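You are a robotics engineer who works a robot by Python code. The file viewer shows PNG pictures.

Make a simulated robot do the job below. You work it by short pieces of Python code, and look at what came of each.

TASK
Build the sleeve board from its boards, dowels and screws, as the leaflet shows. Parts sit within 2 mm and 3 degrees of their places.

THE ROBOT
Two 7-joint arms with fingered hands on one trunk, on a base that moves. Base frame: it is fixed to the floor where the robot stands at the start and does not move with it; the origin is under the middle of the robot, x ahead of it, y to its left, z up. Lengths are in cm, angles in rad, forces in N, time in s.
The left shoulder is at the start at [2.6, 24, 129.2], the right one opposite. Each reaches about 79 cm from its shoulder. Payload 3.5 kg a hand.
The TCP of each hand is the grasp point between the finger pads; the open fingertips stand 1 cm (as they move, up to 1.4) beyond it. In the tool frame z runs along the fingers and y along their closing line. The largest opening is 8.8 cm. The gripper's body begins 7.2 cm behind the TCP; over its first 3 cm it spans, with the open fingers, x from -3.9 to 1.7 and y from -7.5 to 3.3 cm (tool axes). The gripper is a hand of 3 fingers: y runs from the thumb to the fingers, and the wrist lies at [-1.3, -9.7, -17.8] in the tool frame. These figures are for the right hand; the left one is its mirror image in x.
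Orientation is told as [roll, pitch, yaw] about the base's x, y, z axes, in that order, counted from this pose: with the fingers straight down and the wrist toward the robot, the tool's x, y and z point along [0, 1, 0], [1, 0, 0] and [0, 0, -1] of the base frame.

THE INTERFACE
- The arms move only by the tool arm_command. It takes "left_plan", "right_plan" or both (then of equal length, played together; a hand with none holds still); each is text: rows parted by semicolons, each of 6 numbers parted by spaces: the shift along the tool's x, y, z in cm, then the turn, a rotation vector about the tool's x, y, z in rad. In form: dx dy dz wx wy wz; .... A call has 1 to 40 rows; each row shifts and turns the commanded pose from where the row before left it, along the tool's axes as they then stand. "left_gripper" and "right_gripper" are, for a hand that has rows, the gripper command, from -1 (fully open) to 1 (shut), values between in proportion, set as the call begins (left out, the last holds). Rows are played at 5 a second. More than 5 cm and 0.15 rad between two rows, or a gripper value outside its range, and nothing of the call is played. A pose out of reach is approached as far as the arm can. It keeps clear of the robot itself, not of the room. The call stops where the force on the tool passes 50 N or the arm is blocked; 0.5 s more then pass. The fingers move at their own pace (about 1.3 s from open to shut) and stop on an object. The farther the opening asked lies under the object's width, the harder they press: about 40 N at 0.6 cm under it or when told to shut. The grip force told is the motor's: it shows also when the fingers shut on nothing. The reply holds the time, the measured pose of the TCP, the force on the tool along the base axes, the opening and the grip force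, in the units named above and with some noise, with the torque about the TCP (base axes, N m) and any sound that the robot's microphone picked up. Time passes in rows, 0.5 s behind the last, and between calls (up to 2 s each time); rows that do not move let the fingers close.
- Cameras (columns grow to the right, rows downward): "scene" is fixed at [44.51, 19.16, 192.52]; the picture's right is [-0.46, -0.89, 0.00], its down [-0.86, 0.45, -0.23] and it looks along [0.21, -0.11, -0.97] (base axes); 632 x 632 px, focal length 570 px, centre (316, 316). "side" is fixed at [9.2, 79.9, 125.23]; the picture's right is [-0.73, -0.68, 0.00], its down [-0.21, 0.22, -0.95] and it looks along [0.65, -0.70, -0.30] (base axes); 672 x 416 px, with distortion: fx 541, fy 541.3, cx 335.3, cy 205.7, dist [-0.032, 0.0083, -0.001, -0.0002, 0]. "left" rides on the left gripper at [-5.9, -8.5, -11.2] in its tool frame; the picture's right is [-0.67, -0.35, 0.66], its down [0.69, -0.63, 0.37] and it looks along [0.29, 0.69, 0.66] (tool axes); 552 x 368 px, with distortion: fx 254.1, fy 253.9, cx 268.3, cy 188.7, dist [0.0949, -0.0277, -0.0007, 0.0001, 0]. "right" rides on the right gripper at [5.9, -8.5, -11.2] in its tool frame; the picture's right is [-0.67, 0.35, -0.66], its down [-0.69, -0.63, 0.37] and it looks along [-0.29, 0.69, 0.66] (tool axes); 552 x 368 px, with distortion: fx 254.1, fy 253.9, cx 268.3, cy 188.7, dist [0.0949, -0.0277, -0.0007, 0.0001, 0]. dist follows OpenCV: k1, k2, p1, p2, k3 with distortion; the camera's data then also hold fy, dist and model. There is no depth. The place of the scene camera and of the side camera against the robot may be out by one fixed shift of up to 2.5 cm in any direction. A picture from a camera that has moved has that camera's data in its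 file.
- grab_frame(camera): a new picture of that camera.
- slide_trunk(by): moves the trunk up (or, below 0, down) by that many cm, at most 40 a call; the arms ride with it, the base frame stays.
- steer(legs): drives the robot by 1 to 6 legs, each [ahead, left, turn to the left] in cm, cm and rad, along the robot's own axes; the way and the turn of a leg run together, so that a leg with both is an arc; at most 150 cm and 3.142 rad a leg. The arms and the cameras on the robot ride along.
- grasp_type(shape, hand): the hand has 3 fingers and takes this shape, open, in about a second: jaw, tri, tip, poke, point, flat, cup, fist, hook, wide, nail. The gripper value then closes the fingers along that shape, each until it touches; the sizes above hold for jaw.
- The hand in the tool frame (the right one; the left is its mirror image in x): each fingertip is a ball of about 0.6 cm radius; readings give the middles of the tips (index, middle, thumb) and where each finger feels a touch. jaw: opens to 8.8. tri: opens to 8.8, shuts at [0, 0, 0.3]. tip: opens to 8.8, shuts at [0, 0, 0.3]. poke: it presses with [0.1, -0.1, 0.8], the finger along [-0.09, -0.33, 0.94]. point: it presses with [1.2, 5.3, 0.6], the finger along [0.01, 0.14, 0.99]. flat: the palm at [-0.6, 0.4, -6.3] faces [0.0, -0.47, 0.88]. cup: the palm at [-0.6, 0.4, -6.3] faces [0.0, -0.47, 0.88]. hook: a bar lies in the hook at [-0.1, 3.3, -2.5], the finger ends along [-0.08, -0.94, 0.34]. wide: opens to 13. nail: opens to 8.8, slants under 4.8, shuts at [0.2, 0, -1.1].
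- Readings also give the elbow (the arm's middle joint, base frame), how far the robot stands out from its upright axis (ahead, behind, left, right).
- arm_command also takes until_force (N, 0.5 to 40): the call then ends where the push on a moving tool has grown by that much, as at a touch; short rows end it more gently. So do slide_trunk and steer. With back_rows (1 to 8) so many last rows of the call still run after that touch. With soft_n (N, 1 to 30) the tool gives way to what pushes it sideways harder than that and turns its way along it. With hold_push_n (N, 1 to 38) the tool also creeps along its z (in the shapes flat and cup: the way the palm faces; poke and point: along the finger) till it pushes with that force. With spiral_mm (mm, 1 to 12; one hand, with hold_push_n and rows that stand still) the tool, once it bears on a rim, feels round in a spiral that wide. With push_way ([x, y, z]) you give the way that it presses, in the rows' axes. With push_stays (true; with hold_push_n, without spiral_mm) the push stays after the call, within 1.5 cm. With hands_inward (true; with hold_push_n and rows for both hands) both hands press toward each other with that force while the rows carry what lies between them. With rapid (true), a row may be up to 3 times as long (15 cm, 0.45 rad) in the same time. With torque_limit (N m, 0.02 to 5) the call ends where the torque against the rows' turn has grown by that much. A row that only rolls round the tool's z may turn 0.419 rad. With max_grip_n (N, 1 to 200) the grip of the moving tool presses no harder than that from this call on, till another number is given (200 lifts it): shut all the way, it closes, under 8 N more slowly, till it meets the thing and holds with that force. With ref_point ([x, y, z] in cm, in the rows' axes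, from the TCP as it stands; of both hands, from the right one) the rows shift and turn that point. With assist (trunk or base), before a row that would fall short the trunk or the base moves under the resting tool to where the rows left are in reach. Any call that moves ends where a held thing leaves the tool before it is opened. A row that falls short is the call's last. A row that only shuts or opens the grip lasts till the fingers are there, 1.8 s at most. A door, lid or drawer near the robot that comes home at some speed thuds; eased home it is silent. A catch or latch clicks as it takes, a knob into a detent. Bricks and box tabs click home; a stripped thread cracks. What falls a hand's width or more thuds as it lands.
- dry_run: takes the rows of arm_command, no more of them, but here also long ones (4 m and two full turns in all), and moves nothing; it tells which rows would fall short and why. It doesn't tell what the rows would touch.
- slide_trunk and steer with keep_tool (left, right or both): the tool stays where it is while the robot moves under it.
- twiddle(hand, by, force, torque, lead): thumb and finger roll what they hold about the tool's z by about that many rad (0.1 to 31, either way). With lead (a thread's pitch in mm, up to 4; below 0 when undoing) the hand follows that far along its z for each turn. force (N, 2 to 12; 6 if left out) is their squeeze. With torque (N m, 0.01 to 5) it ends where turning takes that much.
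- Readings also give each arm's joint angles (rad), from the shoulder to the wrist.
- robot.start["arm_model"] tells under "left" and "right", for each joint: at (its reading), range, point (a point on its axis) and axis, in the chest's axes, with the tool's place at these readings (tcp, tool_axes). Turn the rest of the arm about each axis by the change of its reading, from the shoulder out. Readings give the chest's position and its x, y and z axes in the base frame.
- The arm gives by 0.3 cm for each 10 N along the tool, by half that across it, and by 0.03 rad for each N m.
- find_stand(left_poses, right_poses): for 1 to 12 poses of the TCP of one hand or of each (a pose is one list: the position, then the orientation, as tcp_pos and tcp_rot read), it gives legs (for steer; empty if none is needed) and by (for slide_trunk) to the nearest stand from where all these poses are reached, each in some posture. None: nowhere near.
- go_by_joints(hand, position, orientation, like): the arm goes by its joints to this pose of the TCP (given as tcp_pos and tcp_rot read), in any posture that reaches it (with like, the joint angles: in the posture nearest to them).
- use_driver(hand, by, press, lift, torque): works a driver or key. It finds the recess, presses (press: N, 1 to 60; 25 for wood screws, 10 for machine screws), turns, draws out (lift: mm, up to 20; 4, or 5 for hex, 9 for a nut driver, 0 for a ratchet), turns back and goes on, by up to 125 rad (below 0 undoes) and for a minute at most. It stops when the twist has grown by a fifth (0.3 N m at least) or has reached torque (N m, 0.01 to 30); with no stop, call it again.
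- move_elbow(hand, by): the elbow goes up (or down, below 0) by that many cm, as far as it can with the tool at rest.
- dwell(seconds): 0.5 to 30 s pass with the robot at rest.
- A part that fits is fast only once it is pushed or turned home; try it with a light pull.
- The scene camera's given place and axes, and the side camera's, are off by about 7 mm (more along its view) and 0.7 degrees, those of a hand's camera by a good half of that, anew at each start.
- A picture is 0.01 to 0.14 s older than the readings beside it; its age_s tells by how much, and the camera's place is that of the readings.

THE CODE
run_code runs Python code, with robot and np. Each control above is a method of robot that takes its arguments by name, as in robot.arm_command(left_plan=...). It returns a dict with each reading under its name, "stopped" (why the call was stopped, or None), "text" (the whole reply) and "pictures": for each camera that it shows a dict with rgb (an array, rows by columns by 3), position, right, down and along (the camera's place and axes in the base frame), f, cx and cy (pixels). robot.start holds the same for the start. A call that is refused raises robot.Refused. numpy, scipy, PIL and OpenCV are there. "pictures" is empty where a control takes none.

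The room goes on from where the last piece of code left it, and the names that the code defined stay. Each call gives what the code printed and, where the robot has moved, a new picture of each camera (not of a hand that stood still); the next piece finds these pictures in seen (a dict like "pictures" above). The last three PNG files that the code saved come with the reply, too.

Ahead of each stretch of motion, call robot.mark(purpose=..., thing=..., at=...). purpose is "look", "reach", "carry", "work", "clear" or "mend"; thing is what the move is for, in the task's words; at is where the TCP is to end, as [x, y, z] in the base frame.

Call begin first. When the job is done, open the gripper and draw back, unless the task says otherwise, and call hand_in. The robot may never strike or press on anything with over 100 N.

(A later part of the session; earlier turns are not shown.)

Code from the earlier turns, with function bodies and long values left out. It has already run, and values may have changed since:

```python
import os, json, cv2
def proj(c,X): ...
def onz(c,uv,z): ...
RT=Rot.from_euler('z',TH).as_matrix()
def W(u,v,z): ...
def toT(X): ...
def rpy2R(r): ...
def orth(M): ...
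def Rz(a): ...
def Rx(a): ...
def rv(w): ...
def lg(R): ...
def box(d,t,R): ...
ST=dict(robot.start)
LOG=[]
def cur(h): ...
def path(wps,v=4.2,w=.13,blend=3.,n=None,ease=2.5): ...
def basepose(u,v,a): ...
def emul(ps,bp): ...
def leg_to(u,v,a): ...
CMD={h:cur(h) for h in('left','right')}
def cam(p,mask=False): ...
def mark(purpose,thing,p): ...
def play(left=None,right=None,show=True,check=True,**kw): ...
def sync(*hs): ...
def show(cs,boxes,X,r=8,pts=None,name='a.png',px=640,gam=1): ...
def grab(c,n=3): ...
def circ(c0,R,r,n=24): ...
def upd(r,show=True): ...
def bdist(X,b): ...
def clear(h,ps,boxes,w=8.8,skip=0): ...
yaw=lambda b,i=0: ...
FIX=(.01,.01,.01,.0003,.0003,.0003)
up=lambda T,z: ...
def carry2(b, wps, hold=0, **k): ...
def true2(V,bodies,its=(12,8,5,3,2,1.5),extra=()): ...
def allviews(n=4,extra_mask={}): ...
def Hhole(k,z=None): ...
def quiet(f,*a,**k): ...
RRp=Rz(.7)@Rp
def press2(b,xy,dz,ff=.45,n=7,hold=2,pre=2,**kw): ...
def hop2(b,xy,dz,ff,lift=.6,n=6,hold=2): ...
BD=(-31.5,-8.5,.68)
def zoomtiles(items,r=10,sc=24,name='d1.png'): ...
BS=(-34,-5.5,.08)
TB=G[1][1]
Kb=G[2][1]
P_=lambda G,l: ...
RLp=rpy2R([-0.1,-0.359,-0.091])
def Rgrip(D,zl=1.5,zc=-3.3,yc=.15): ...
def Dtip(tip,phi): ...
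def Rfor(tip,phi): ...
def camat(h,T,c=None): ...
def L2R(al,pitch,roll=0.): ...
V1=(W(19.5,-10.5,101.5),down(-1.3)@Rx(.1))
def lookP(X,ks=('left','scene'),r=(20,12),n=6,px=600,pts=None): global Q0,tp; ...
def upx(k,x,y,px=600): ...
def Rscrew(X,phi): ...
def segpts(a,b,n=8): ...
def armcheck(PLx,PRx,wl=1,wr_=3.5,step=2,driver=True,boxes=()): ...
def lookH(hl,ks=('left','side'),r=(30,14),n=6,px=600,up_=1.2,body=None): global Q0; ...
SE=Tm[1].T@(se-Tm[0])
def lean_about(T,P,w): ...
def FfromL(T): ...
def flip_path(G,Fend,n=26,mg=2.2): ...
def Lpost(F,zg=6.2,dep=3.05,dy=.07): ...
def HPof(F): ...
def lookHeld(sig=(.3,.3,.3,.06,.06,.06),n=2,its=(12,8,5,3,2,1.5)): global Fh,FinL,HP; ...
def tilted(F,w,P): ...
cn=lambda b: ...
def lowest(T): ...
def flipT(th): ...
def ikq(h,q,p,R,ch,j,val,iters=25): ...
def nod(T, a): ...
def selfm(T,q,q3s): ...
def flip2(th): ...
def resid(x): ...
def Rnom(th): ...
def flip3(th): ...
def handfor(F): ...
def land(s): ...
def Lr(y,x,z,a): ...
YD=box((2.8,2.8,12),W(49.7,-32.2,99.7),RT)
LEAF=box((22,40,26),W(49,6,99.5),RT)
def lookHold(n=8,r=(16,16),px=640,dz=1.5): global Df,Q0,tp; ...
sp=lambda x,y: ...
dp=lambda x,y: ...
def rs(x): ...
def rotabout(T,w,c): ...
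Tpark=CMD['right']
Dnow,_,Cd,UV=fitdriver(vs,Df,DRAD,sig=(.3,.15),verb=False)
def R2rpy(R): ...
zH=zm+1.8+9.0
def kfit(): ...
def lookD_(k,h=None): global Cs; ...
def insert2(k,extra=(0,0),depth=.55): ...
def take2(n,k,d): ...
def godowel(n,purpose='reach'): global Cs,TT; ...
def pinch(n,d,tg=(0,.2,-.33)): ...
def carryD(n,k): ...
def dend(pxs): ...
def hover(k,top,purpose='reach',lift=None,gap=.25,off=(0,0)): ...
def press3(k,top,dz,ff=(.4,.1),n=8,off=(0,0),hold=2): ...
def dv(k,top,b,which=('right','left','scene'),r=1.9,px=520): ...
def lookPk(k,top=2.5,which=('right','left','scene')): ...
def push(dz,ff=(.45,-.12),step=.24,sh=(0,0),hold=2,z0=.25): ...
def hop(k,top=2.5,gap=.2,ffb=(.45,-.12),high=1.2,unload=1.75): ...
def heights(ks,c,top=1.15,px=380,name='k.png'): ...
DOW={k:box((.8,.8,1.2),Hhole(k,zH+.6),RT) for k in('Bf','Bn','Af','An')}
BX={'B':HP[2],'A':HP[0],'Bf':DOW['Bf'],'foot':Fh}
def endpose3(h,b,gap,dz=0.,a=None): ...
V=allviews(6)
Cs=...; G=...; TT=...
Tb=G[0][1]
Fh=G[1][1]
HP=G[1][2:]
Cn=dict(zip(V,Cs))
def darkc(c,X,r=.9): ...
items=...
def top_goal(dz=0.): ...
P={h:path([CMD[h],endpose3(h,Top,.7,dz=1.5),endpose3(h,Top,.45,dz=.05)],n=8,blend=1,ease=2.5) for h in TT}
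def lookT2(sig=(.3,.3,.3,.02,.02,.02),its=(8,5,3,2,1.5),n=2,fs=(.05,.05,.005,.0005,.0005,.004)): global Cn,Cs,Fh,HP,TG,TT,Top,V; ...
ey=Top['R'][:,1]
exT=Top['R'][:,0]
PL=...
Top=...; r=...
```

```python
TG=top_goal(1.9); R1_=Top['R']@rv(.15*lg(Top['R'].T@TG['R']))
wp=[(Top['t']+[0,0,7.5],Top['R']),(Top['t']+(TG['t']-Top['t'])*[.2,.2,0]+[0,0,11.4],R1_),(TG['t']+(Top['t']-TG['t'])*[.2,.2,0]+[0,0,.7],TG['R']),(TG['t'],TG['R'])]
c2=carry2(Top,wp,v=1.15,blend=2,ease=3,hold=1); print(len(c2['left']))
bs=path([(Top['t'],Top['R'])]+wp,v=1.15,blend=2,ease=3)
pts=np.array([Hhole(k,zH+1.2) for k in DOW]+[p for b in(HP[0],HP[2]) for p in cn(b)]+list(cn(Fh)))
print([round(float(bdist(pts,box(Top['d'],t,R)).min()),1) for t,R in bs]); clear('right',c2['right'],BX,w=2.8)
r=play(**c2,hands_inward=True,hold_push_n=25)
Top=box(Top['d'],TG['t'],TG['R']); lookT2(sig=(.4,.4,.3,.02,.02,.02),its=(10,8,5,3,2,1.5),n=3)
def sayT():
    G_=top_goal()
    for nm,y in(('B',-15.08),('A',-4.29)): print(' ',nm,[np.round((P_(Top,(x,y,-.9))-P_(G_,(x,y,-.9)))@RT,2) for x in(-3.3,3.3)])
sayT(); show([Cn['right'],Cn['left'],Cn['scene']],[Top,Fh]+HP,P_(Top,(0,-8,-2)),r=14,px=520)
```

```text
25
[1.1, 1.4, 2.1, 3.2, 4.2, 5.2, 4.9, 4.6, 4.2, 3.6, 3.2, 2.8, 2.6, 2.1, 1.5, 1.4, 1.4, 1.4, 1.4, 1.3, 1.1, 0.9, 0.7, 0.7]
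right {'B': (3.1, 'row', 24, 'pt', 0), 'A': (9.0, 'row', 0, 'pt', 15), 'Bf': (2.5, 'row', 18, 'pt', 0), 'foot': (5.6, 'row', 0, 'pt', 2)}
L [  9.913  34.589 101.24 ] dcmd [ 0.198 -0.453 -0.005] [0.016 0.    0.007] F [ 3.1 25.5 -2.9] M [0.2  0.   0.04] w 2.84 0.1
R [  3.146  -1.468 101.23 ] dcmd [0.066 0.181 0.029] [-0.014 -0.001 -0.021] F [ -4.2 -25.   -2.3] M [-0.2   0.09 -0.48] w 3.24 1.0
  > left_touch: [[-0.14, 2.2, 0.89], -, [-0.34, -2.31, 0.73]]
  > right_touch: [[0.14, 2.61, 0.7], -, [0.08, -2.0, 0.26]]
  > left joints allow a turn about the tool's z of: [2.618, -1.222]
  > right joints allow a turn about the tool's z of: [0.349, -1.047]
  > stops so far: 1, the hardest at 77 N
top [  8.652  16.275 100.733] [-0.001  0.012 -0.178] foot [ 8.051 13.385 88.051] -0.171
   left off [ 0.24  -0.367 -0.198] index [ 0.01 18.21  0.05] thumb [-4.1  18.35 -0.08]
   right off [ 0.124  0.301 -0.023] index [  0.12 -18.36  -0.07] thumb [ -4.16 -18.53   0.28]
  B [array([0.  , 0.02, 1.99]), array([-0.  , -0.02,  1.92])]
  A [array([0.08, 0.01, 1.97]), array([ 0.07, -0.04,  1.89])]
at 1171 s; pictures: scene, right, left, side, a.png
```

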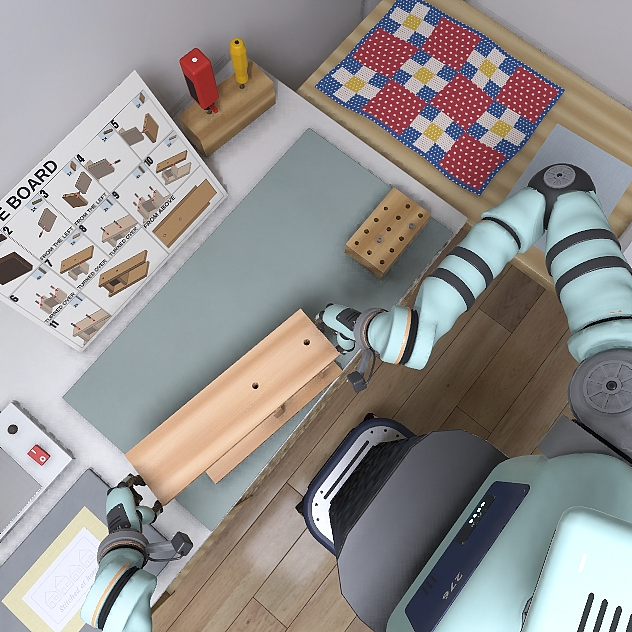

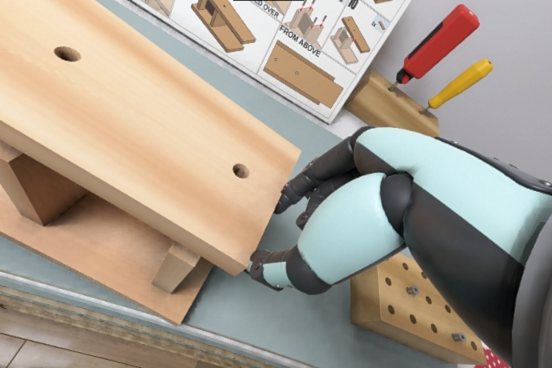

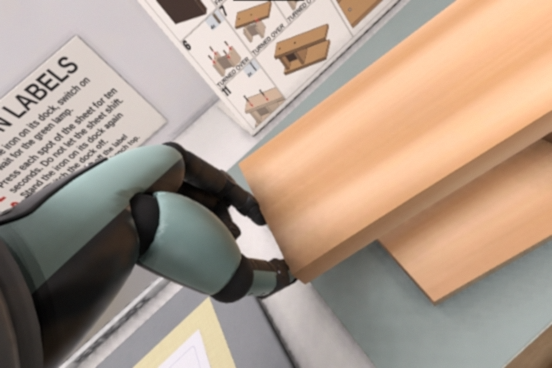

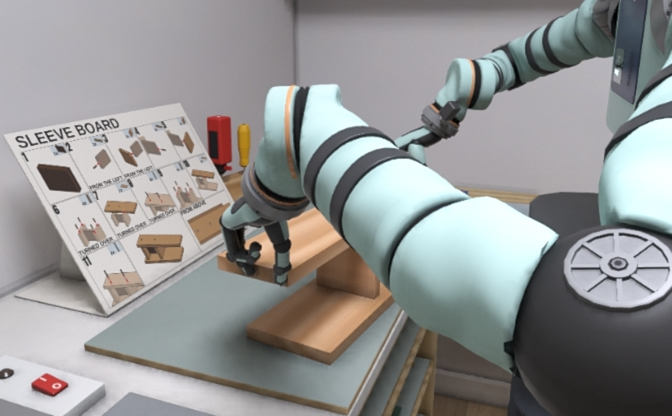

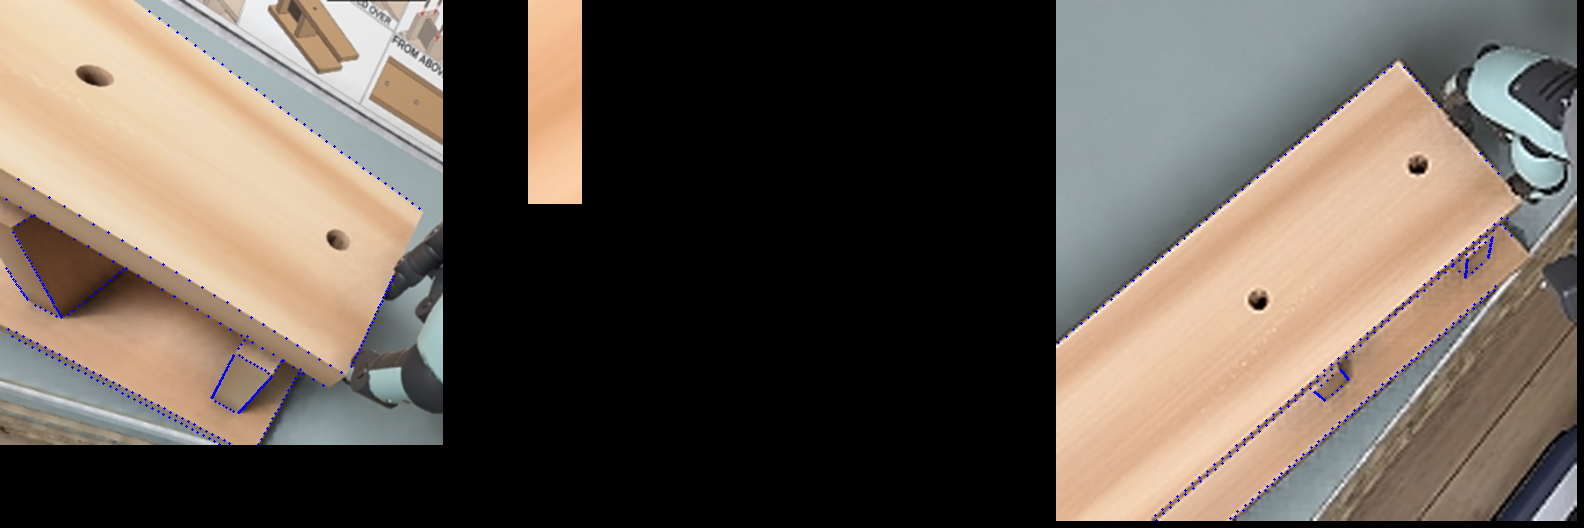

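```python
G_=top_goal(); Rg=orth(np.c_[np.cross(G_['R'][:,1],Top['R'][:,2]),G_['R'][:,1],Top['R'][:,2]])
Rg=rv(np.array([0,0,yaw(G_)-yaw(Top)]))@Top['R']
g=lambda dz:(G_['t']+[0,0,dz]-RT@[.02,0,0],Rg)
c2=carry2(Top,[g(1.5),g(.55)],v=.22,blend=.2,ease=1.5,hold=2); print(len(c2['left']))
r=play(**c2,hands_inward=True,hold_push_n=25,check=False); print(ST.get('left_mean force'),ST.get('right_mean force'))
Top=box(Top['d'],*g(.7)); lookT2(sig=(.2,.2,.3,.02,.02,.01),its=(6,4,3,2,1.5),n=3); sayT()
```

```text
10
L [ 9.374 34.47  99.84 ] dcmd [-0.063 -0.597 -0.036] [ 0.015 -0.008  0.01 ] F [ 3.2 23.6  1.1] M [ 0.16 -0.06  0.41] w 3.08 1.6
R [  3.23   -1.449 100.24 ] dcmd [0.157 0.222 0.409] [-0.012 -0.005 -0.019] F [ -2.9 -25.4   6.5] M [-0.16 -0.07 -0.49] w 3.29 1.3
  > left_touch: [[-0.15, 2.29, 0.73], -, [-0.26, -1.98, 0.25]]
  > right_touch: [[0.13, 2.57, 0.67], -, [0.06, -2.06, 0.21]]
  > left joints allow a turn about the tool's z of: [4.887, -1.222]
  > right joints allow a turn about the tool's z of: [0.349, -1.222]
  > stops so far: 1, the hardest at 77 N
[-6.15, 22.83, 1.05] [7.33, -23.61, 5.57]
top [ 8.525 16.325 99.663] [-0.009 -0.002 -0.171] foot [ 8.053 13.38  88.052] -0.171
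   left off [ 0.171 -0.432 -0.051] index [ 0.13 18.16  0.01] thumb [-4.05 18.33  0.14]
   right off [0.159 0.319 0.279] index [  0.15 -18.36  -0.18] thumb [ -4.27 -18.52   0.28]
  B [array([-0.01,  0.03,  0.98]), array([-0.01,  0.03,  1.  ])]
  A [array([-0.01,  0.03,  0.88]), array([-0.01,  0.03,  0.9 ])]
at 1173 s; pictures: scene, right, left, side
```

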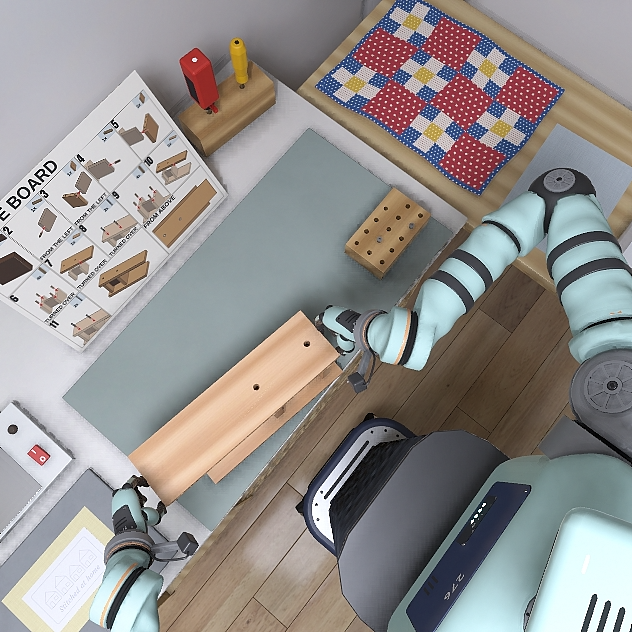

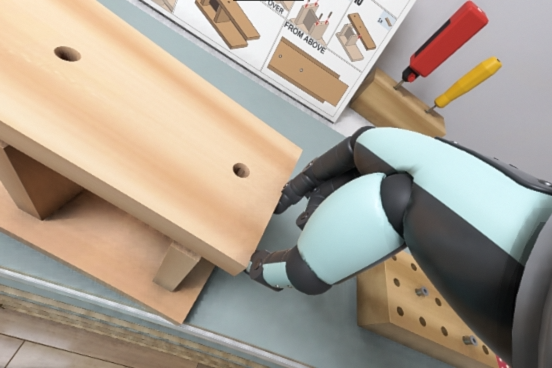

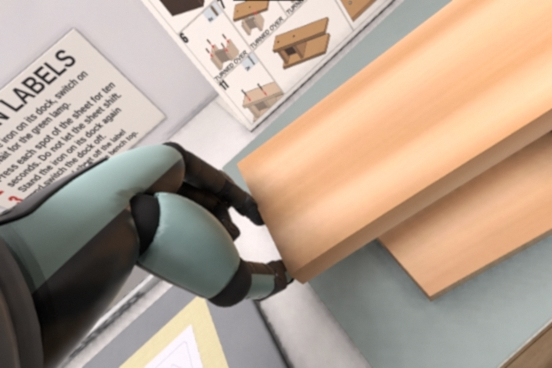

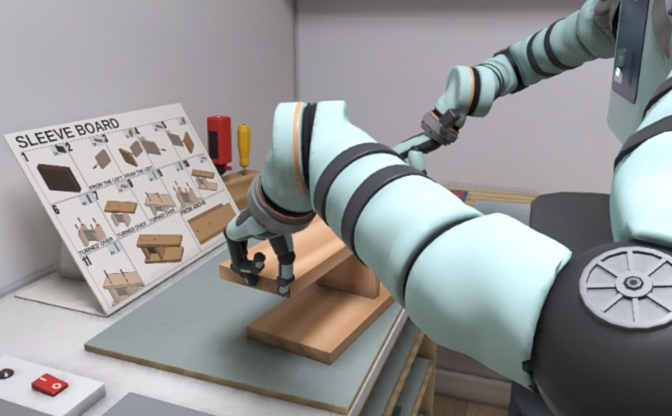

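```python
def both(dl,dr,n=5,hold=2,F=26):
    P={h:[(CMD[h][0]+RT@np.array(d,float)*i/n,CMD[h][1]) for i in range(1,n+1)] for h,d in(('left',dl),('right',dr))}
    P={h:p+[p[-1]]*hold for h,p in P.items()}
    r=play(**P,hands_inward=True,hold_push_n=F,check=False,show=False); print(r.get('stopped'))
    for h in P: print(h,toT(cur(h)[0]),np.round(np.array(ST.get(h+'_mean force',[0,0,0]))@RT,1),ST.get(h+'_touch'))
mark('work','top',cur('right')[0]-[0,0,.3])
both((.06,-.07,-.3),(.1,-.07,-.6),F=28)
lookT2(sig=(.2,.2,.3,.02,.02,.01),its=(6,4,3,2,1.5),n=3); sayT()
```

```text
None
left [ 9.269 34.428 99.74 ] [ 1.9 27.7  3.6] [[-0.25, 2.29, 0.63], None, [-0.2, -2.12, 0.34]]
right [ 3.355 -1.361 99.74 ] [ -3.9 -26.8   9.9] [[0.11, 2.31, 0.47], None, [0.06, -2.08, 0.27]]
top [ 8.516 16.327 99.569] [-0.013 -0.004 -0.17 ] foot [ 8.074 13.382 88.052] -0.172
   left off [-0.03  -0.432  0.299] index [ 0.01 18.08  0.19] thumb [-4.16 18.36  0.3 ]
   right off [0.107 0.432 0.436] index [  0.13 -18.34  -0.61] thumb [ -4.27 -18.53  -0.13]
  B [array([-0.03,  0.02,  0.93]), array([-0.02,  0.03,  0.96])]
  A [array([-0.04,  0.02,  0.79]), array([-0.04,  0.03,  0.83])]
at 1175 s; pictures: scene, right, side
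```

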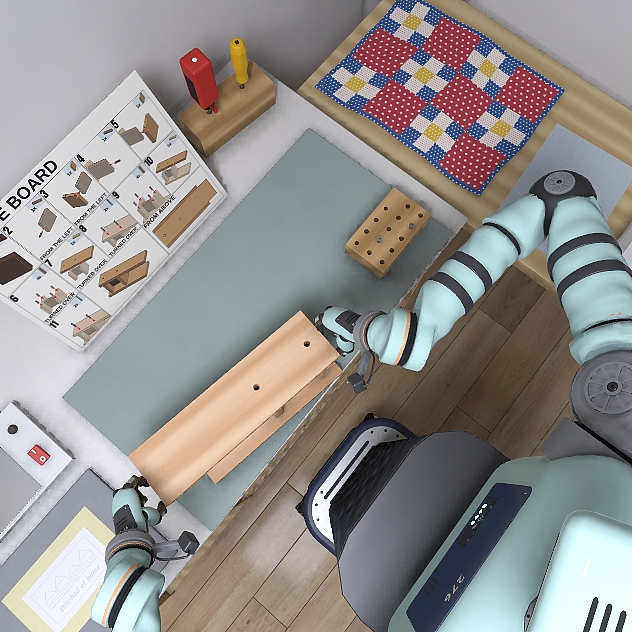

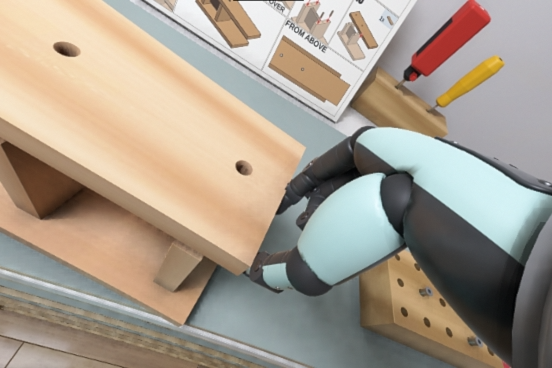

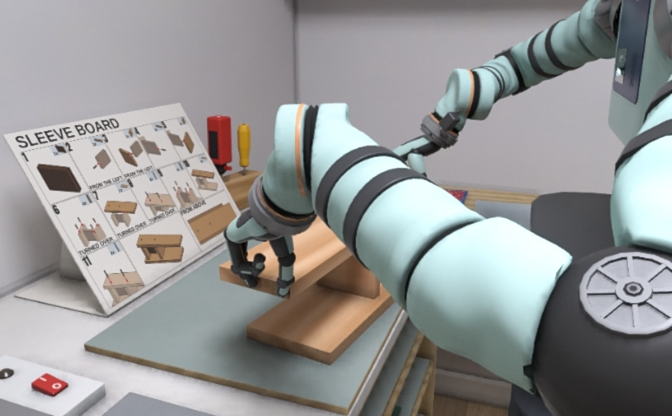

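```python
both((0,0,.7),(0,0,0),F=28,n=4)
lookT2(sig=(.2,.2,.3,.02,.02,.01),its=(6,4,3,2,1.5),n=3); sayT()
```

```text
None
left [  9.5    34.536 100.27 ] [ 3.7 26.9 -4.6] [[-0.05, 2.38, 0.9], None, [-0.17, -1.99, 0.29]]
right [ 3.284 -1.374 99.58 ] [ -4.7 -27.6   6.3] [[0.15, 2.24, 0.36], None, [0.08, -2.09, 0.26]]
top [ 8.585 16.301 99.647] [ 0.002  0.    -0.175] foot [ 8.109 13.37  88.053] -0.175
   left off [ 0.138 -0.413 -0.224] index [ 0.06 18.25  0.03] thumb [-4.15 18.4   0.1 ]
   right off [0.138 0.422 0.282] index [  0.18 -18.34  -0.59] thumb [ -4.23 -18.54  -0.11]
  B [array([-0.03,  0.03,  0.81]), array([-0.03,  0.03,  0.81])]
  A [array([-0.02,  0.03,  0.83]), array([-0.02,  0.03,  0.83])]
at 1176 s; pictures: scene, left, side
```

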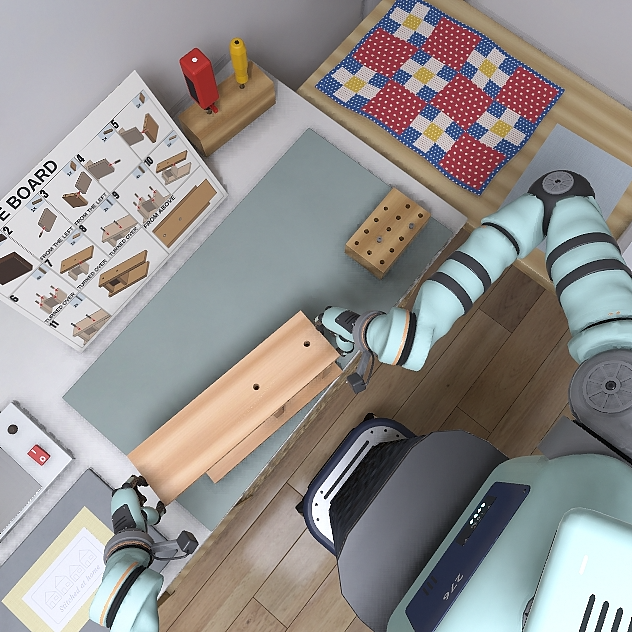

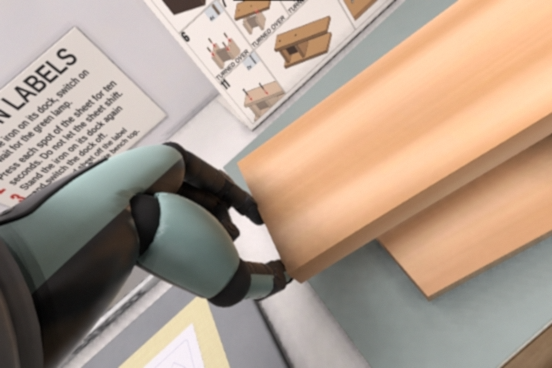

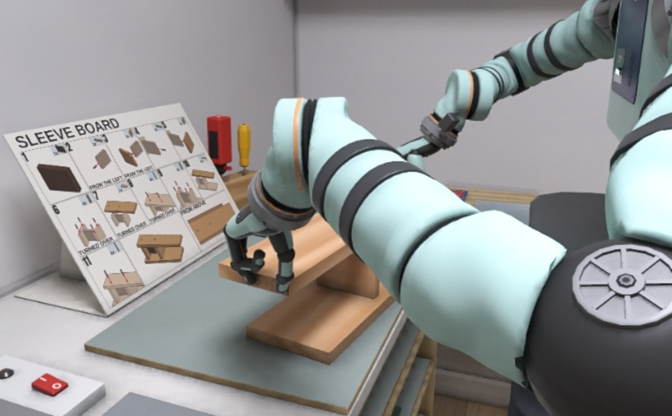

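```python
sync(); ey=Top['R'][:,1]
PBh={'left':np.array([-.16,.08,.23]),'right':np.array([.16,.08,.23])}
def pokeon(h,x,y,dz): R=RLp if h=='left' else RRp; return P_(Top,(x,y,.9))+[0,0,.62+dz]-R@PBh[h],R
XY={'left':(0,-3.0),'right':(0,-16.5)}
P={}
for h,s,dzz in(('left',1,-.15),('right',-1,.2)):
    p0=CMD[h]; O1=(p0[0]+ey*s*.55+[0,0,dzz],p0[1]); O2=(p0[0]+ey*s*1.5+[0,0,.3],p0[1]); E=pokeon(h,*XY[h],2.6)
    P[h]=[O1]+path([O1,O2,up(O2,3.6),E],v=3.,w=.11,blend=1.2,ease=2,n=15)
    clear(h,P[h][2:],{'top':Top},w=3.5)
armcheck(P['left'],P['right'],wl=8,wr_=8,step=5,driver=False)
mark('reach','top',P['right'][-1][0])
r=play(**P,left_gripper=.19,right_gripper=.19,show=False); print(r.get('stopped'))
if not r.get('stopped'):
    for h in('left','right'): r=robot.grasp_type(shape='poke',hand=h); upd(r,False)
lookT2(sig=(.1,.1,.2,.02,.02,.01),its=(6,4,3,2,1.5),n=3); sayT()
```

```text
left {'top': (0.9, 'row', 0, 'pt', 0)}
right {'top': (0.9, 'row', 0, 'pt', 0)}
0 arms 27.3 err 0.00 0.00 [ 0.31  0.98 -0.43  2.08  1.2  -1.29  1.08] [ 0.8   1.04 -1.18  2.38  0.96 -1.66  2.32] []
5 arms 26.2 err 0.00 0.00 [ 0.39  0.98 -0.45  2.19  1.2  -1.37  1.16] [ 0.81  1.14 -1.11  2.45  0.93 -1.51  2.1 ] []
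10 arms 17.7 err 0.00 0.00 [ 0.45  0.72 -0.63  2.24  0.87 -1.42  1.18] [ 0.78  1.21 -1.13  2.4   0.67 -1.06  1.64] []
15 arms 7.2 err 0.00 0.00 [ 0.5   0.52 -0.78  2.2   0.61 -1.39  1.13] [ 0.81  1.26 -1.19  2.32  0.54 -0.68  1.27] []
every row is in reach
None
top [ 8.617 16.293 99.621] [ 0.002 -0.001 -0.175] foot [ 8.112 13.391 88.054] -0.175
   left off [-0.539 -0.834  0.4  ] index [-0.44 -3.99  4.5 ] thumb [-1.9  -3.27  7.86]
   right off [ 0.051  0.676 -0.356] index [  0.27 -15.39   3.82] thumb [ -1.17 -16.35   7.13]
  B [array([0.  , 0.  , 0.78]), array([0.  , 0.  , 0.78])]
  A [array([0. , 0. , 0.8]), array([0. , 0. , 0.8])]
at 1184 s; pictures: scene, right, left, side
```

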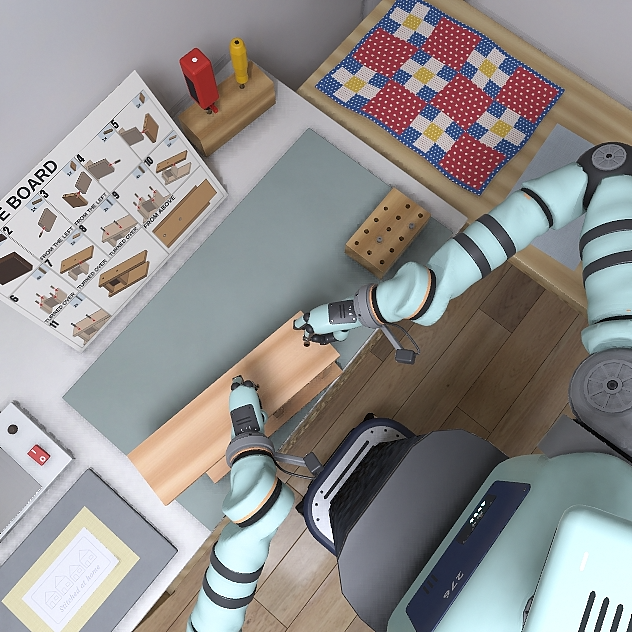

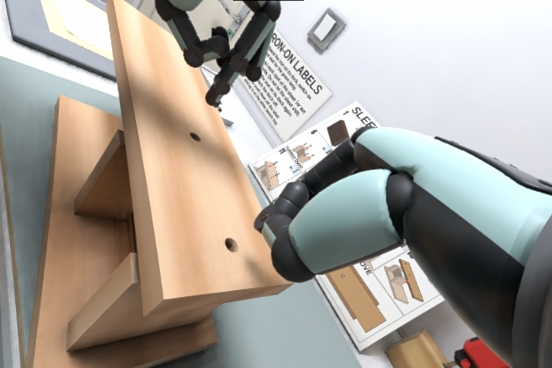

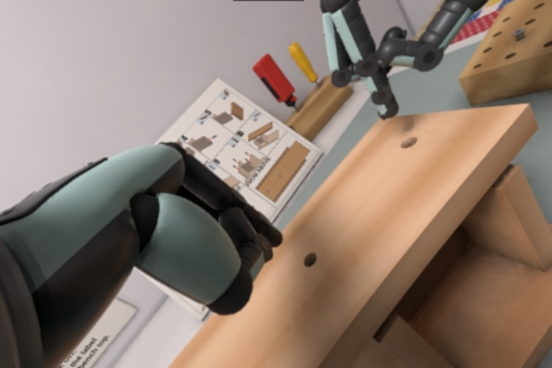

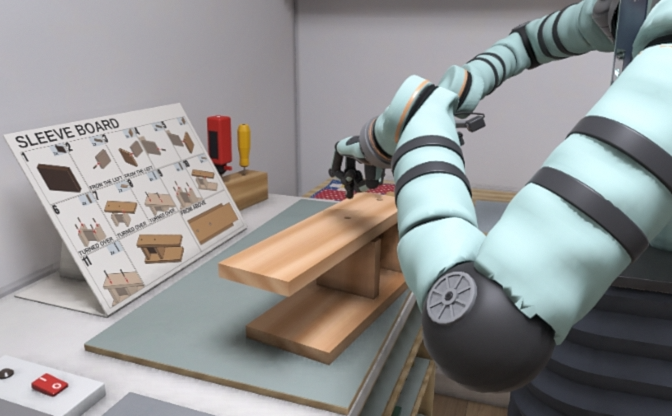

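```python
for h in TT: CMD[h]=(TT[h][0],CMD[h][1])
mark('work','top',pokeon('right',-.3,-16.5,-.8)[0])
r=press2(Top,{'left':(-.3,-2.9),'right':(-.3,-16.5)},2.7,ff=.7,n=9,hold=2,pre=3,left_gripper=1,right_gripper=1,max_grip_n=200,show=False); print(r.get('stopped'))
Top=top_goal(.2); lookT2(sig=(.1,.1,.3,.02,.02,.01),its=(8,6,4,3,2,1.5),n=3); sayT()
```

```text
left mean [-2.3  3.2 39.9] [-0.19, -0.12, 0.21]
right mean [-3.3 -5.4 42.6] [0.24, -0.13, 0.16]
None
top [ 8.623 16.31  98.907] [-0.001 -0.    -0.175] foot [ 8.126 13.419 88.057] -0.175
   left off [-0.485 -0.001  1.766] index [-0.28 -2.85  1.24] thumb [-1.66 -2.23  4.56]
   right off [-0.579  0.183  1.899] index [ -0.42 -16.44   1.39] thumb [ -1.22 -17.53   4.61]
  B [array([-0.01, -0.01,  0.1 ]), array([-0.01, -0.01,  0.11])]
  A [array([-0.01, -0.01,  0.1 ]), array([-0.01, -0.01,  0.1 ])]
at 1187 s; pictures: scene, right, left, side
```

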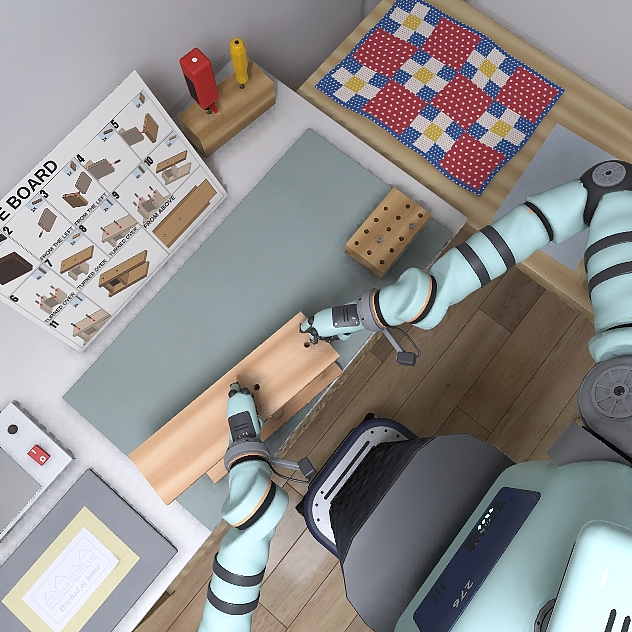

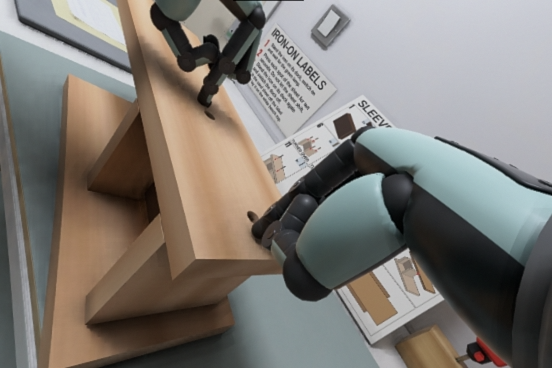

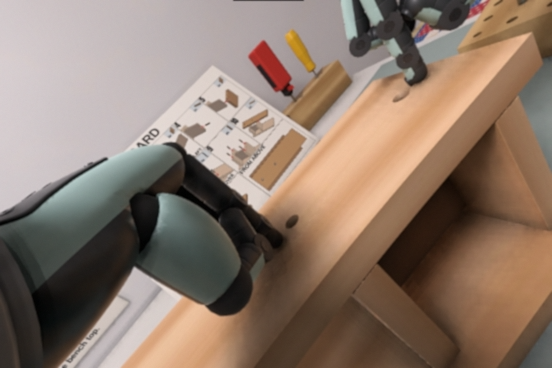

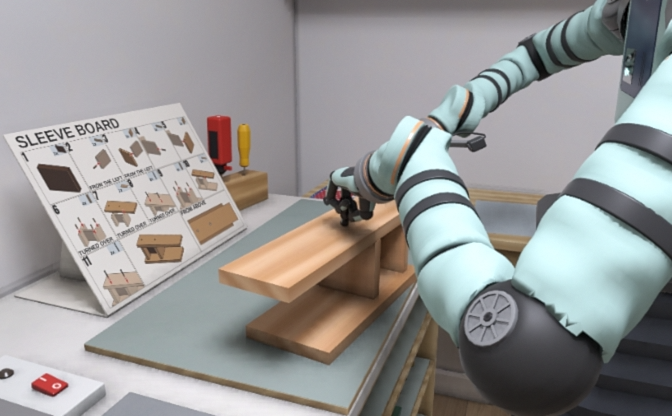

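```python
cL=cam(grab('left',8)); cRr=cam(grab('right',8)); cSd=cam(grab('side',8))
JA=Hhole('Ac',zH)-Top['R'][:,0]*5; JB=Hhole('Bc',zH)-Top['R'][:,0]*5
zoomtiles([(cL,proj(Cn['left'],JA)[0],None),(cL,proj(Cn['left'],JB)[0],None),(cRr,proj(Cn['right'],JB)[0],None),(cRr,proj(Cn['right'],JA)[0],None)],r=28,sc=7)
print((Top['t']-Fh['t'])@Fh['R'])
```

```text
(337, 251) (479, 80) (133, 198) (109, 75) [  0.015  -2.932 -10.851]
at 1187 s; pictures: d1.png
```

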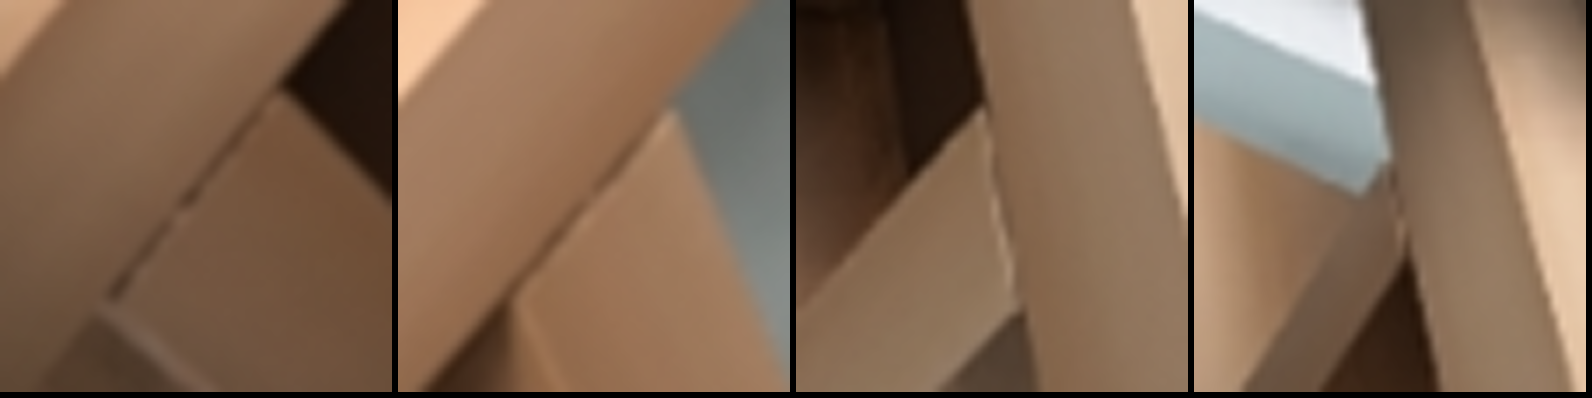

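```python
mark('work','top',pokeon('right',-3.5,-15.3,0)[0])
r=hop2(Top,{'left':(-3.5,-4.1),'right':(-3.5,-15.3)},1.85,.7)
if not r.get('stopped'):
    mark('work','top',pokeon('right',3.,-15.3,0)[0])
    r=hop2(Top,{'left':(3.,-4.1),'right':(3.,-15.3)},1.9,.7,lift=.9)
lookT2(sig=(.1,.1,.2,.02,.02,.01),its=(4,3,2,1.5),n=4); sayT(); print((Top['t']-Fh['t'])@Fh['R'],lg(Fh['R'].T@Top['R']@Rx(np.pi)))
```

```text
None
left [  4.396  13.355 100.44 ] mean [-5.6  7.6 40.4] [-0.19, -0.12, 0.21]
right [  2.427   1.619 100.47 ] mean [-2.3 -6.5 36.3] [0.2, -0.03, 0.32]
None
left [ 10.699  11.772 100.35 ] mean [-1.9  2.  33.4] [-0.12, 0.03, 0.22]
right [  8.964   0.535 100.45 ] mean [-3.  -5.3 36.8] [0.15, -0.09, 0.17]
top [ 8.627 16.318 98.908] [-0.002  0.001 -0.175] foot [ 8.12  13.411 88.058] -0.176
   left off [-0.62  -0.108  1.685] index [ 3.02 -4.16  1.3 ] thumb [ 1.5  -3.57  4.58]
   right off [-0.601  0.218  1.765] index [  2.92 -15.23   1.37] thumb [  2.02 -16.29   4.59]
  B [array([-0.  ,  0.  ,  0.13]), array([-0.  ,  0.  ,  0.12])]
  A [array([0.  , 0.  , 0.11]), array([-0. ,  0. ,  0.1])]
[  0.02   -2.951 -10.85 ] [-0.002 -0.004 -0.   ]
at 1194 s; pictures: scene, right, left, side
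```

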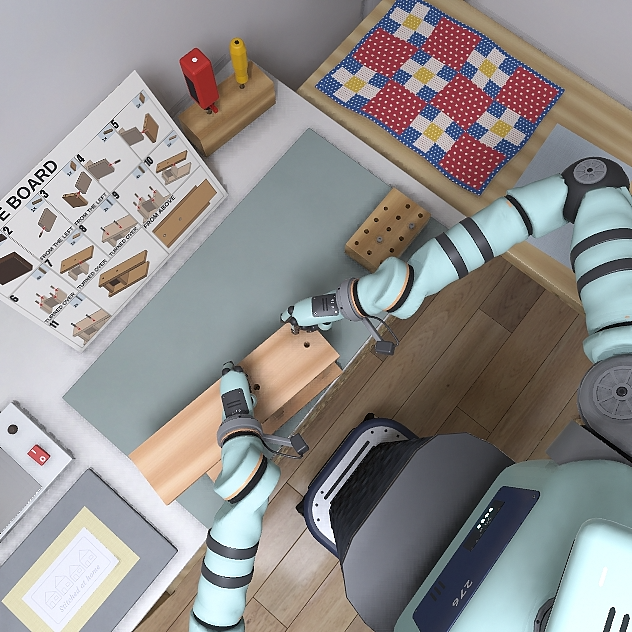

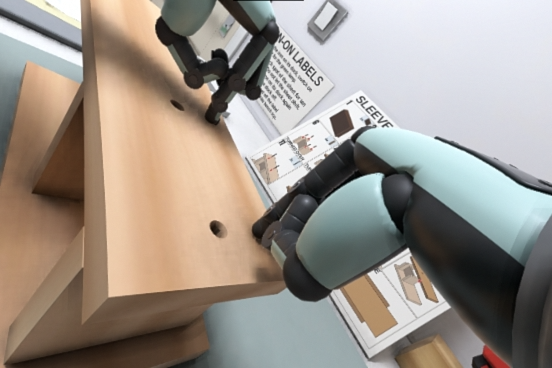

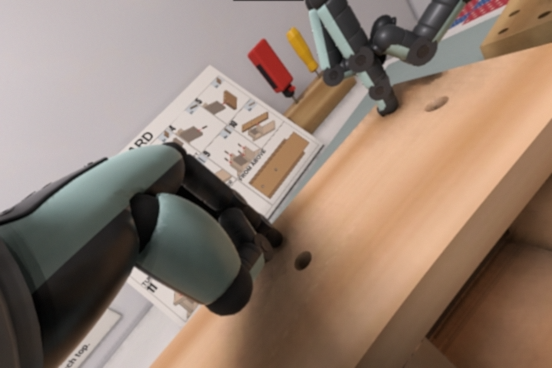

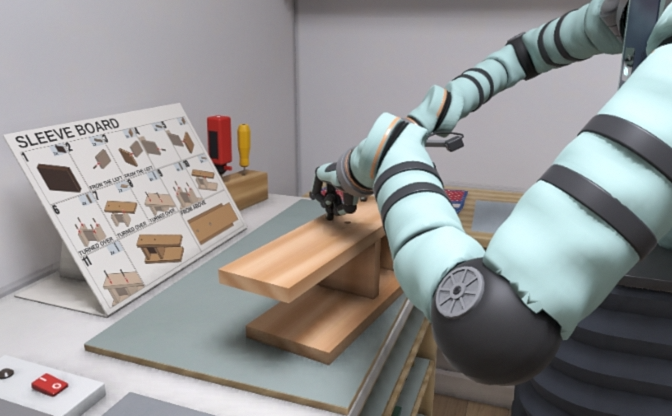

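```python
print('SE',SE,'V1',toT(V1[0]),V1[1].T@RT)
for i in range(320,372):
    l=LOG[i]; RL=rpy2R(l['left_tcp_rot']); RR=rpy2R(l['right_tcp_rot']); ang=lambda v:round(float(np.degrees(np.arctan2(*(v@RT)[1::-1]))))
    print(i,l['clock'],l['left_shape'][:2],np.round(toT(np.array(l['left_tcp_pos'])),1),ang(RL[:,1]),round(l['left_contact_force'][2]),'R',np.round(toT(np.array(l['right_tcp_pos'])),1),ang(RR[:,2]),round(l['right_contact_force'][2]),round(l['right_ft_torque'][2],2),[x for x in l['text'].split('\n') if 'heard' in x] or '')
```

```text
SE [22.452  0.118 -1.827] V1 [ 19.5 -10.5 101.5] [[ 0.964  0.267  0.   ]
 [ 0.266 -0.959 -0.1  ]
 [-0.027  0.096 -0.995]]
320 864.4 ja [ 19.6  -6.1 115.1] -145 -4 R [ 19.8  -5.9 126.9] 146 0 -0.02 
321 866.8 ja [ 19.5  -6.  115.1] -145 -3 R [ 19.9  -6.3 118.5] 150 0 0.0 
322 869.2 ja [ 19.6  -5.9 115.1] -145 -4 R [ 19.8  -6.5 118.6] 153 0 -0.08 
323 870.2 ja [ 19.6  -6.  115.1] -145 -3 R [ 19.8  -6.3 118.5] 156 -1 0.23 
324 871.4 ja [ 19.4  -6.1 115.3] -146 -3 R [ 19.6  -6.3 118.5] 165 0 0.89 
325 872.9 ja [ 19.2  -6.1 115.2] -147 -3 R [ 19.6  -6.2 118.4] 168 0 1.32 
326 875.0 ja [ 19.5  -6.  115.2] -145 -3 R [ 19.7  -6.3 118.6] 152 0 0.01 
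327 876.3 ja [ 19.5  -6.  115.2] -145 -3 R [ 19.7  -6.2 118.5] 105 -1 -0.03 
328 878.3 ja [ 19.5  -6.  115.2] -145 -4 R [ 19.6  -6.2 118.5] 108 0 -0.01 
329 882.4 ja [ 14.7   0.6 115.2] -145 0 R [ 19.6  -6.2 118.4] 105 0 0.06 
330 884.0 po [ 14.7   0.6 115.2] -145 0 R [ 19.6  -6.1 118.4] 105 0 -0.01 
331 889.6 po [ 6.9 10.7 99.1] -28 0 R [  8.2   0.2 116.3] 89 1 -0.01 
332 891.1 po [ 6.8 10.8 98.6] -28 33 R [  8.    0.1 116.4] 83 -1 -0.01 
333 892.8 po [ 6.9 10.8 98.5] -28 33 R [  8.2   0.2 115.5] 83 0 0.03 
334 894.1 po [ 6.9 10.8 98.6] -28 33 R [  7.6  -0.2 115.2] 73 0 -0.02 
335 895.5 po [ 6.9 10.8 98.5] -28 33 R [  7.3  -0.  115. ] 73 3 0.0 
336 897.4 po [ 6.7 10.6 98.6] -28 32 R [  7.4  -0.4 115.1] 78 5 0.04 
337 902.0 po [ 6.7 10.6 98.6] -28 32 R [  7.4  -0.4 114.9] 74 2 0.19 
338 904.0 po [ 6.7 10.8 98.6] -28 34 R [  7.4  -0.3 114.2] 67 21 1.66 ['heard: click']
339 906.0 po [ 6.8 10.7 98.6] -28 34 R [  7.5  -0.5 115.2] 75 0 0.0 
340 909.0 po [  7.1  12.6 102.8] -28 0 R [ 20.9  -1.4 116.3] 141 0 -0.03 
341 909.9 ja [  7.1  12.6 102.8] -28 0 R [ 20.9  -1.4 116.3] 142 1 -0.01 
342 914.3 ja [ 19.9  -1.9 112.9] 35 1 R [ 21.   -1.3 116.2] 141 -1 0.01 
343 917.1 ja [ 19.9  -2.1 112.8] 35 1 R [ 21.1  -1.3 116.2] 140 0 0.0 
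344 929.6 ja [ 18.9  -0.2 112.7] -30 -1 R [ 16.2  -5.6 118. ] 60 0 0.01 
345 932.3 ja [ 18.9  -0.1 112.7] -30 0 R [ 20.7   2.1 117.6] 58 1 0.01 
346 937.5 ja [ 18.9  -0.1 112.8] -30 2 R [ 20.6   2.1 117.6] 58 0 -0.21 
347 939.6 ja [ 18.9  -0.1 112.8] -30 1 R [ 20.6   2.1 117.7] 58 0 0.0 
348 945.8 ja [ 19.5 -10.5 101.4] -75 0 R [ 15.  -19.1 111.9] 31 -3 0.02 
349 946.9 ja [ 19.5 -10.6 101.4] -75 0 R [ 14.8 -19.1 110.9] 31 -3 -0.01 
350 948.3 ja [ 19.5 -10.5 101.4] -75 0 R [ 14.6 -19.1 110.1] 31 6 -0.01 
351 950.7 ja [ 19.6 -10.6 101.3] -75 0 R [ 14.6 -19.2 112.5] 31 -3 0.01 
352 952.3 ja [ 19.6 -10.6 101.3] -75 0 R [ 14.9 -19.2 116.7] 31 -3 0.03 
353 953.9 po [ 19.5 -10.6 101.3] -75 0 R [ 14.9 -19.2 116.7] 31 -4 -0.03 
354 959.2 po [  3.1  15.2 102. ] 1 0 R [ 11.3  13.  121. ] 65 -3 -0.02 
355 960.1 po [  3.1  15.2 102. ] 1 0 R [ 11.   12.4 120.6] 65 -4 -0.03 
356 961.5 po [  3.1  15.2 102. ] 1 0 R [ 11.1  12.6 120.1] 66 0 -0.01 
357 963.4 po [  3.1  15.2 102. ] 1 1 R [ 11.3  12.9 120.1] 66 0 0.01 
358 964.7 po [  3.1  15.2 102. ] 1 0 R [ 11.4  12.8 120.5] 66 -4 0.0 
359 965.5 po [  3.1  15.2 102. ] 1 0 R [ 11.1  13.  120.3] 66 -2 -0.01 
360 968.3 po [  3.   15.2 102. ] 1 0 R [ 10.9  13.  118.2] 66 1 -0.02 
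361 971.1 po [ 6.2 -0.3 99.1] 1 0 R [ 10.9  12.9 118.2] 66 3 0.02 
362 973.0 po [ 6.1 -0.3 98.5] 1 36 R [ 10.8  12.8 118.2] 66 -2 0.18 
363 979.0 po [ 6.  -0.4 98.4] 1 36 R [ 10.4  13.1 115.1] 68 17 1.19 
364 980.9 po [ 6.  -0.4 98.6] 1 36 R [ 10.3  13.1 114.8] 68 28 1.35 
365 983.4 po [ 6.1 -0.3 98.6] 1 37 R [ 10.9  13.1 117. ] 66 -3 0.0 
366 986.4 po [  1.6  13.5 100.2] 0 1 R [ 11.3  13.1 116.8] 66 -3 0.01 
367 987.3 ja [  1.6  13.5 100.2] 0 -1 R [ 11.3  13.1 116.8] 66 -3 0.01 
368 991.4 ja [-1.7  1.6 93.2] -99 0 R [ 34.5 -24.7 118.8] -9 -4 0.03 
369 994.0 ja [ 5.3  0.1 93.4] -99 -1 R [ 34.6 -24.8 118.8] -8 -2 -0.02 
370 997.0 ja [ 5.5  0.2 93.5] -99 2 R [ 34.6 -24.8 118.8] -8 -4 0.01 
371 998.5 ja [ 5.4  0.1 96.2] -99 -7 R [ 34.6 -24.8 118.7] -9 -3 -0.02
at 1194 s; pictures: none, as the robot has not moved
```

```python
bD,bS=basepose(*BD),basepose(*BS)
print(toT(Dnow['t']),lg(RT.T@Dnow['R']),toT(Tpark[0]),np.round(Tpark[1].T@RT,3))
Gd=Rgrip(Dnow); print('Rgrip',toT(Gd[0]),np.round(Gd[1].T@RT,3))
Rr=emul([(W(39,-21.3,107),Gd[1])],bD)[0]; Lr_=emul([up(V1,4.5)],bS)[0]; print(toT(Rr[0]),toT(Lr_[0]))
P={}
for h,E in(('left',Lr_),('right',Rr)):
    p0=CMD[h]; U=(p0[0]+RT@[-.7,0,1.9],p0[1])
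    P[h]=[(p0[0]+(U[0]-p0[0])*s,p0[1]) for s in(.3,.7)]+path([(p0[0]+(U[0]-p0[0])*.7,p0[1]),up(U,3),E],v=4.,w=.12,blend=2,ease=2.5,n=17)
    clear(h,P[h][3:],{'top':Top,'block':Kb},w=1)
armcheck(P['left'],P['right'],wl=1,wr_=1,step=3,driver=False)
# the ride to the holder stand
x0=np.array([*ST['robot x, y, heading']]); lg_=leg_to(*BD)
def ride(T,s):
    th=lg_[2]*s; Vm=np.array([[np.sin(th)/th,-(1-np.cos(th))/th],[(1-np.cos(th))/th,np.sin(th)/th]])*s; d=Rz(x0[2])@np.r_[Vm@lg_[:2],0]; o=np.r_[x0[:2],0]
    return o+d+Rz(th)@(T[0]-o),Rz(th)@T[1]
for h,T in(('left',Lr_),('right',Rr)): clear(h,[ride(T,s) for s in np.linspace(.01,1,20)],{'top':Top,'yellow':YD,'leaf':LEAF,'driver':Dnow},w=8.8 if h=='right' else 1)
```

```text
[ 51.196 -23.559 102.986] [ 0.011 -0.016 -0.139] [ 54.437 -24.926 104.21 ] [[-0.092  0.07  -0.993]
 [ 0.286  0.957  0.041]
 [ 0.954 -0.281 -0.108]]
Rgrip [ 54.417 -24.179 104.536] [[ 0.017  0.01  -1.   ]
 [ 0.138  0.99   0.012]
 [ 0.99  -0.138  0.016]]
[ 13.947 -42.048 107.   ] [ 19.926   3.    106.   ]
left {'top': (0.9, 'row', 0, 'pt', 2), 'block': (25.1, 'row', 15, 'pt', 3)}
right {'top': (2.1, 'row', 0, 'pt', 2), 'block': (9.3, 'row', 13, 'pt', 15)}
0 arms 7.8 err 0.00 0.00 [ 0.53  0.47 -0.83  1.94  0.51 -1.14  1.03] [ 0.85  1.11 -1.28  2.06  0.47 -0.54  1.21] []
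3 arms 8.3 err 0.00 0.00 [ 0.56  0.47 -0.8   2.    0.58 -1.25  1.06] [ 0.93  1.19 -1.28  2.16  0.57 -0.61  1.23] []
6 arms 14.3 err 0.00 0.00 [ 0.75  0.49 -0.83  1.89  0.86 -1.25  0.9 ] [ 0.92  1.38 -1.29  2.26  0.47 -0.76  1.16] []
9 arms 19.8 err 0.00 0.00 [ 0.93  0.47 -0.88  1.69  1.14 -1.2   0.64] [ 0.83  1.52 -1.29  2.27  0.22 -0.86  1.12] []
12 arms 24.9 err 0.00 0.00 [ 1.09  0.4  -0.92  1.44  1.42 -1.22  0.33] [ 0.69  1.6  -1.28  2.19 -0.13 -0.94  1.16] []
15 arms 30.6 err 0.00 0.00 [ 1.23  0.25 -0.91  1.09  1.67 -1.33  0.01] [ 0.58  1.6  -1.28  1.98 -0.49 -1.05  1.27] []
18 arms 34.3 err 0.00 0.00 [ 1.33  0.13 -0.89  0.81  1.78 -1.42 -0.2 ] [ 0.53  1.56 -1.29  1.79 -0.68 -1.13  1.36] []
every row is in reach
left {'top': (5.4, 'row', 19, 'pt', 2), 'yellow': (40.5, 'row', 0, 'pt', 6), 'leaf': (15.2, 'row', 0, 'pt', 12), 'driver': (34.5, 'row', 0, 'pt', 6)}
right {'top': (24.4, 'row', 19, 'pt', 14), 'yellow': (10.2, 'row', 19, 'pt', 2), 'leaf': (1.1, 'row', 19, 'pt', 3), 'driver': (9.6, 'row', 19, 'pt', 2)}
at 1194 s; pictures: scene, side
```

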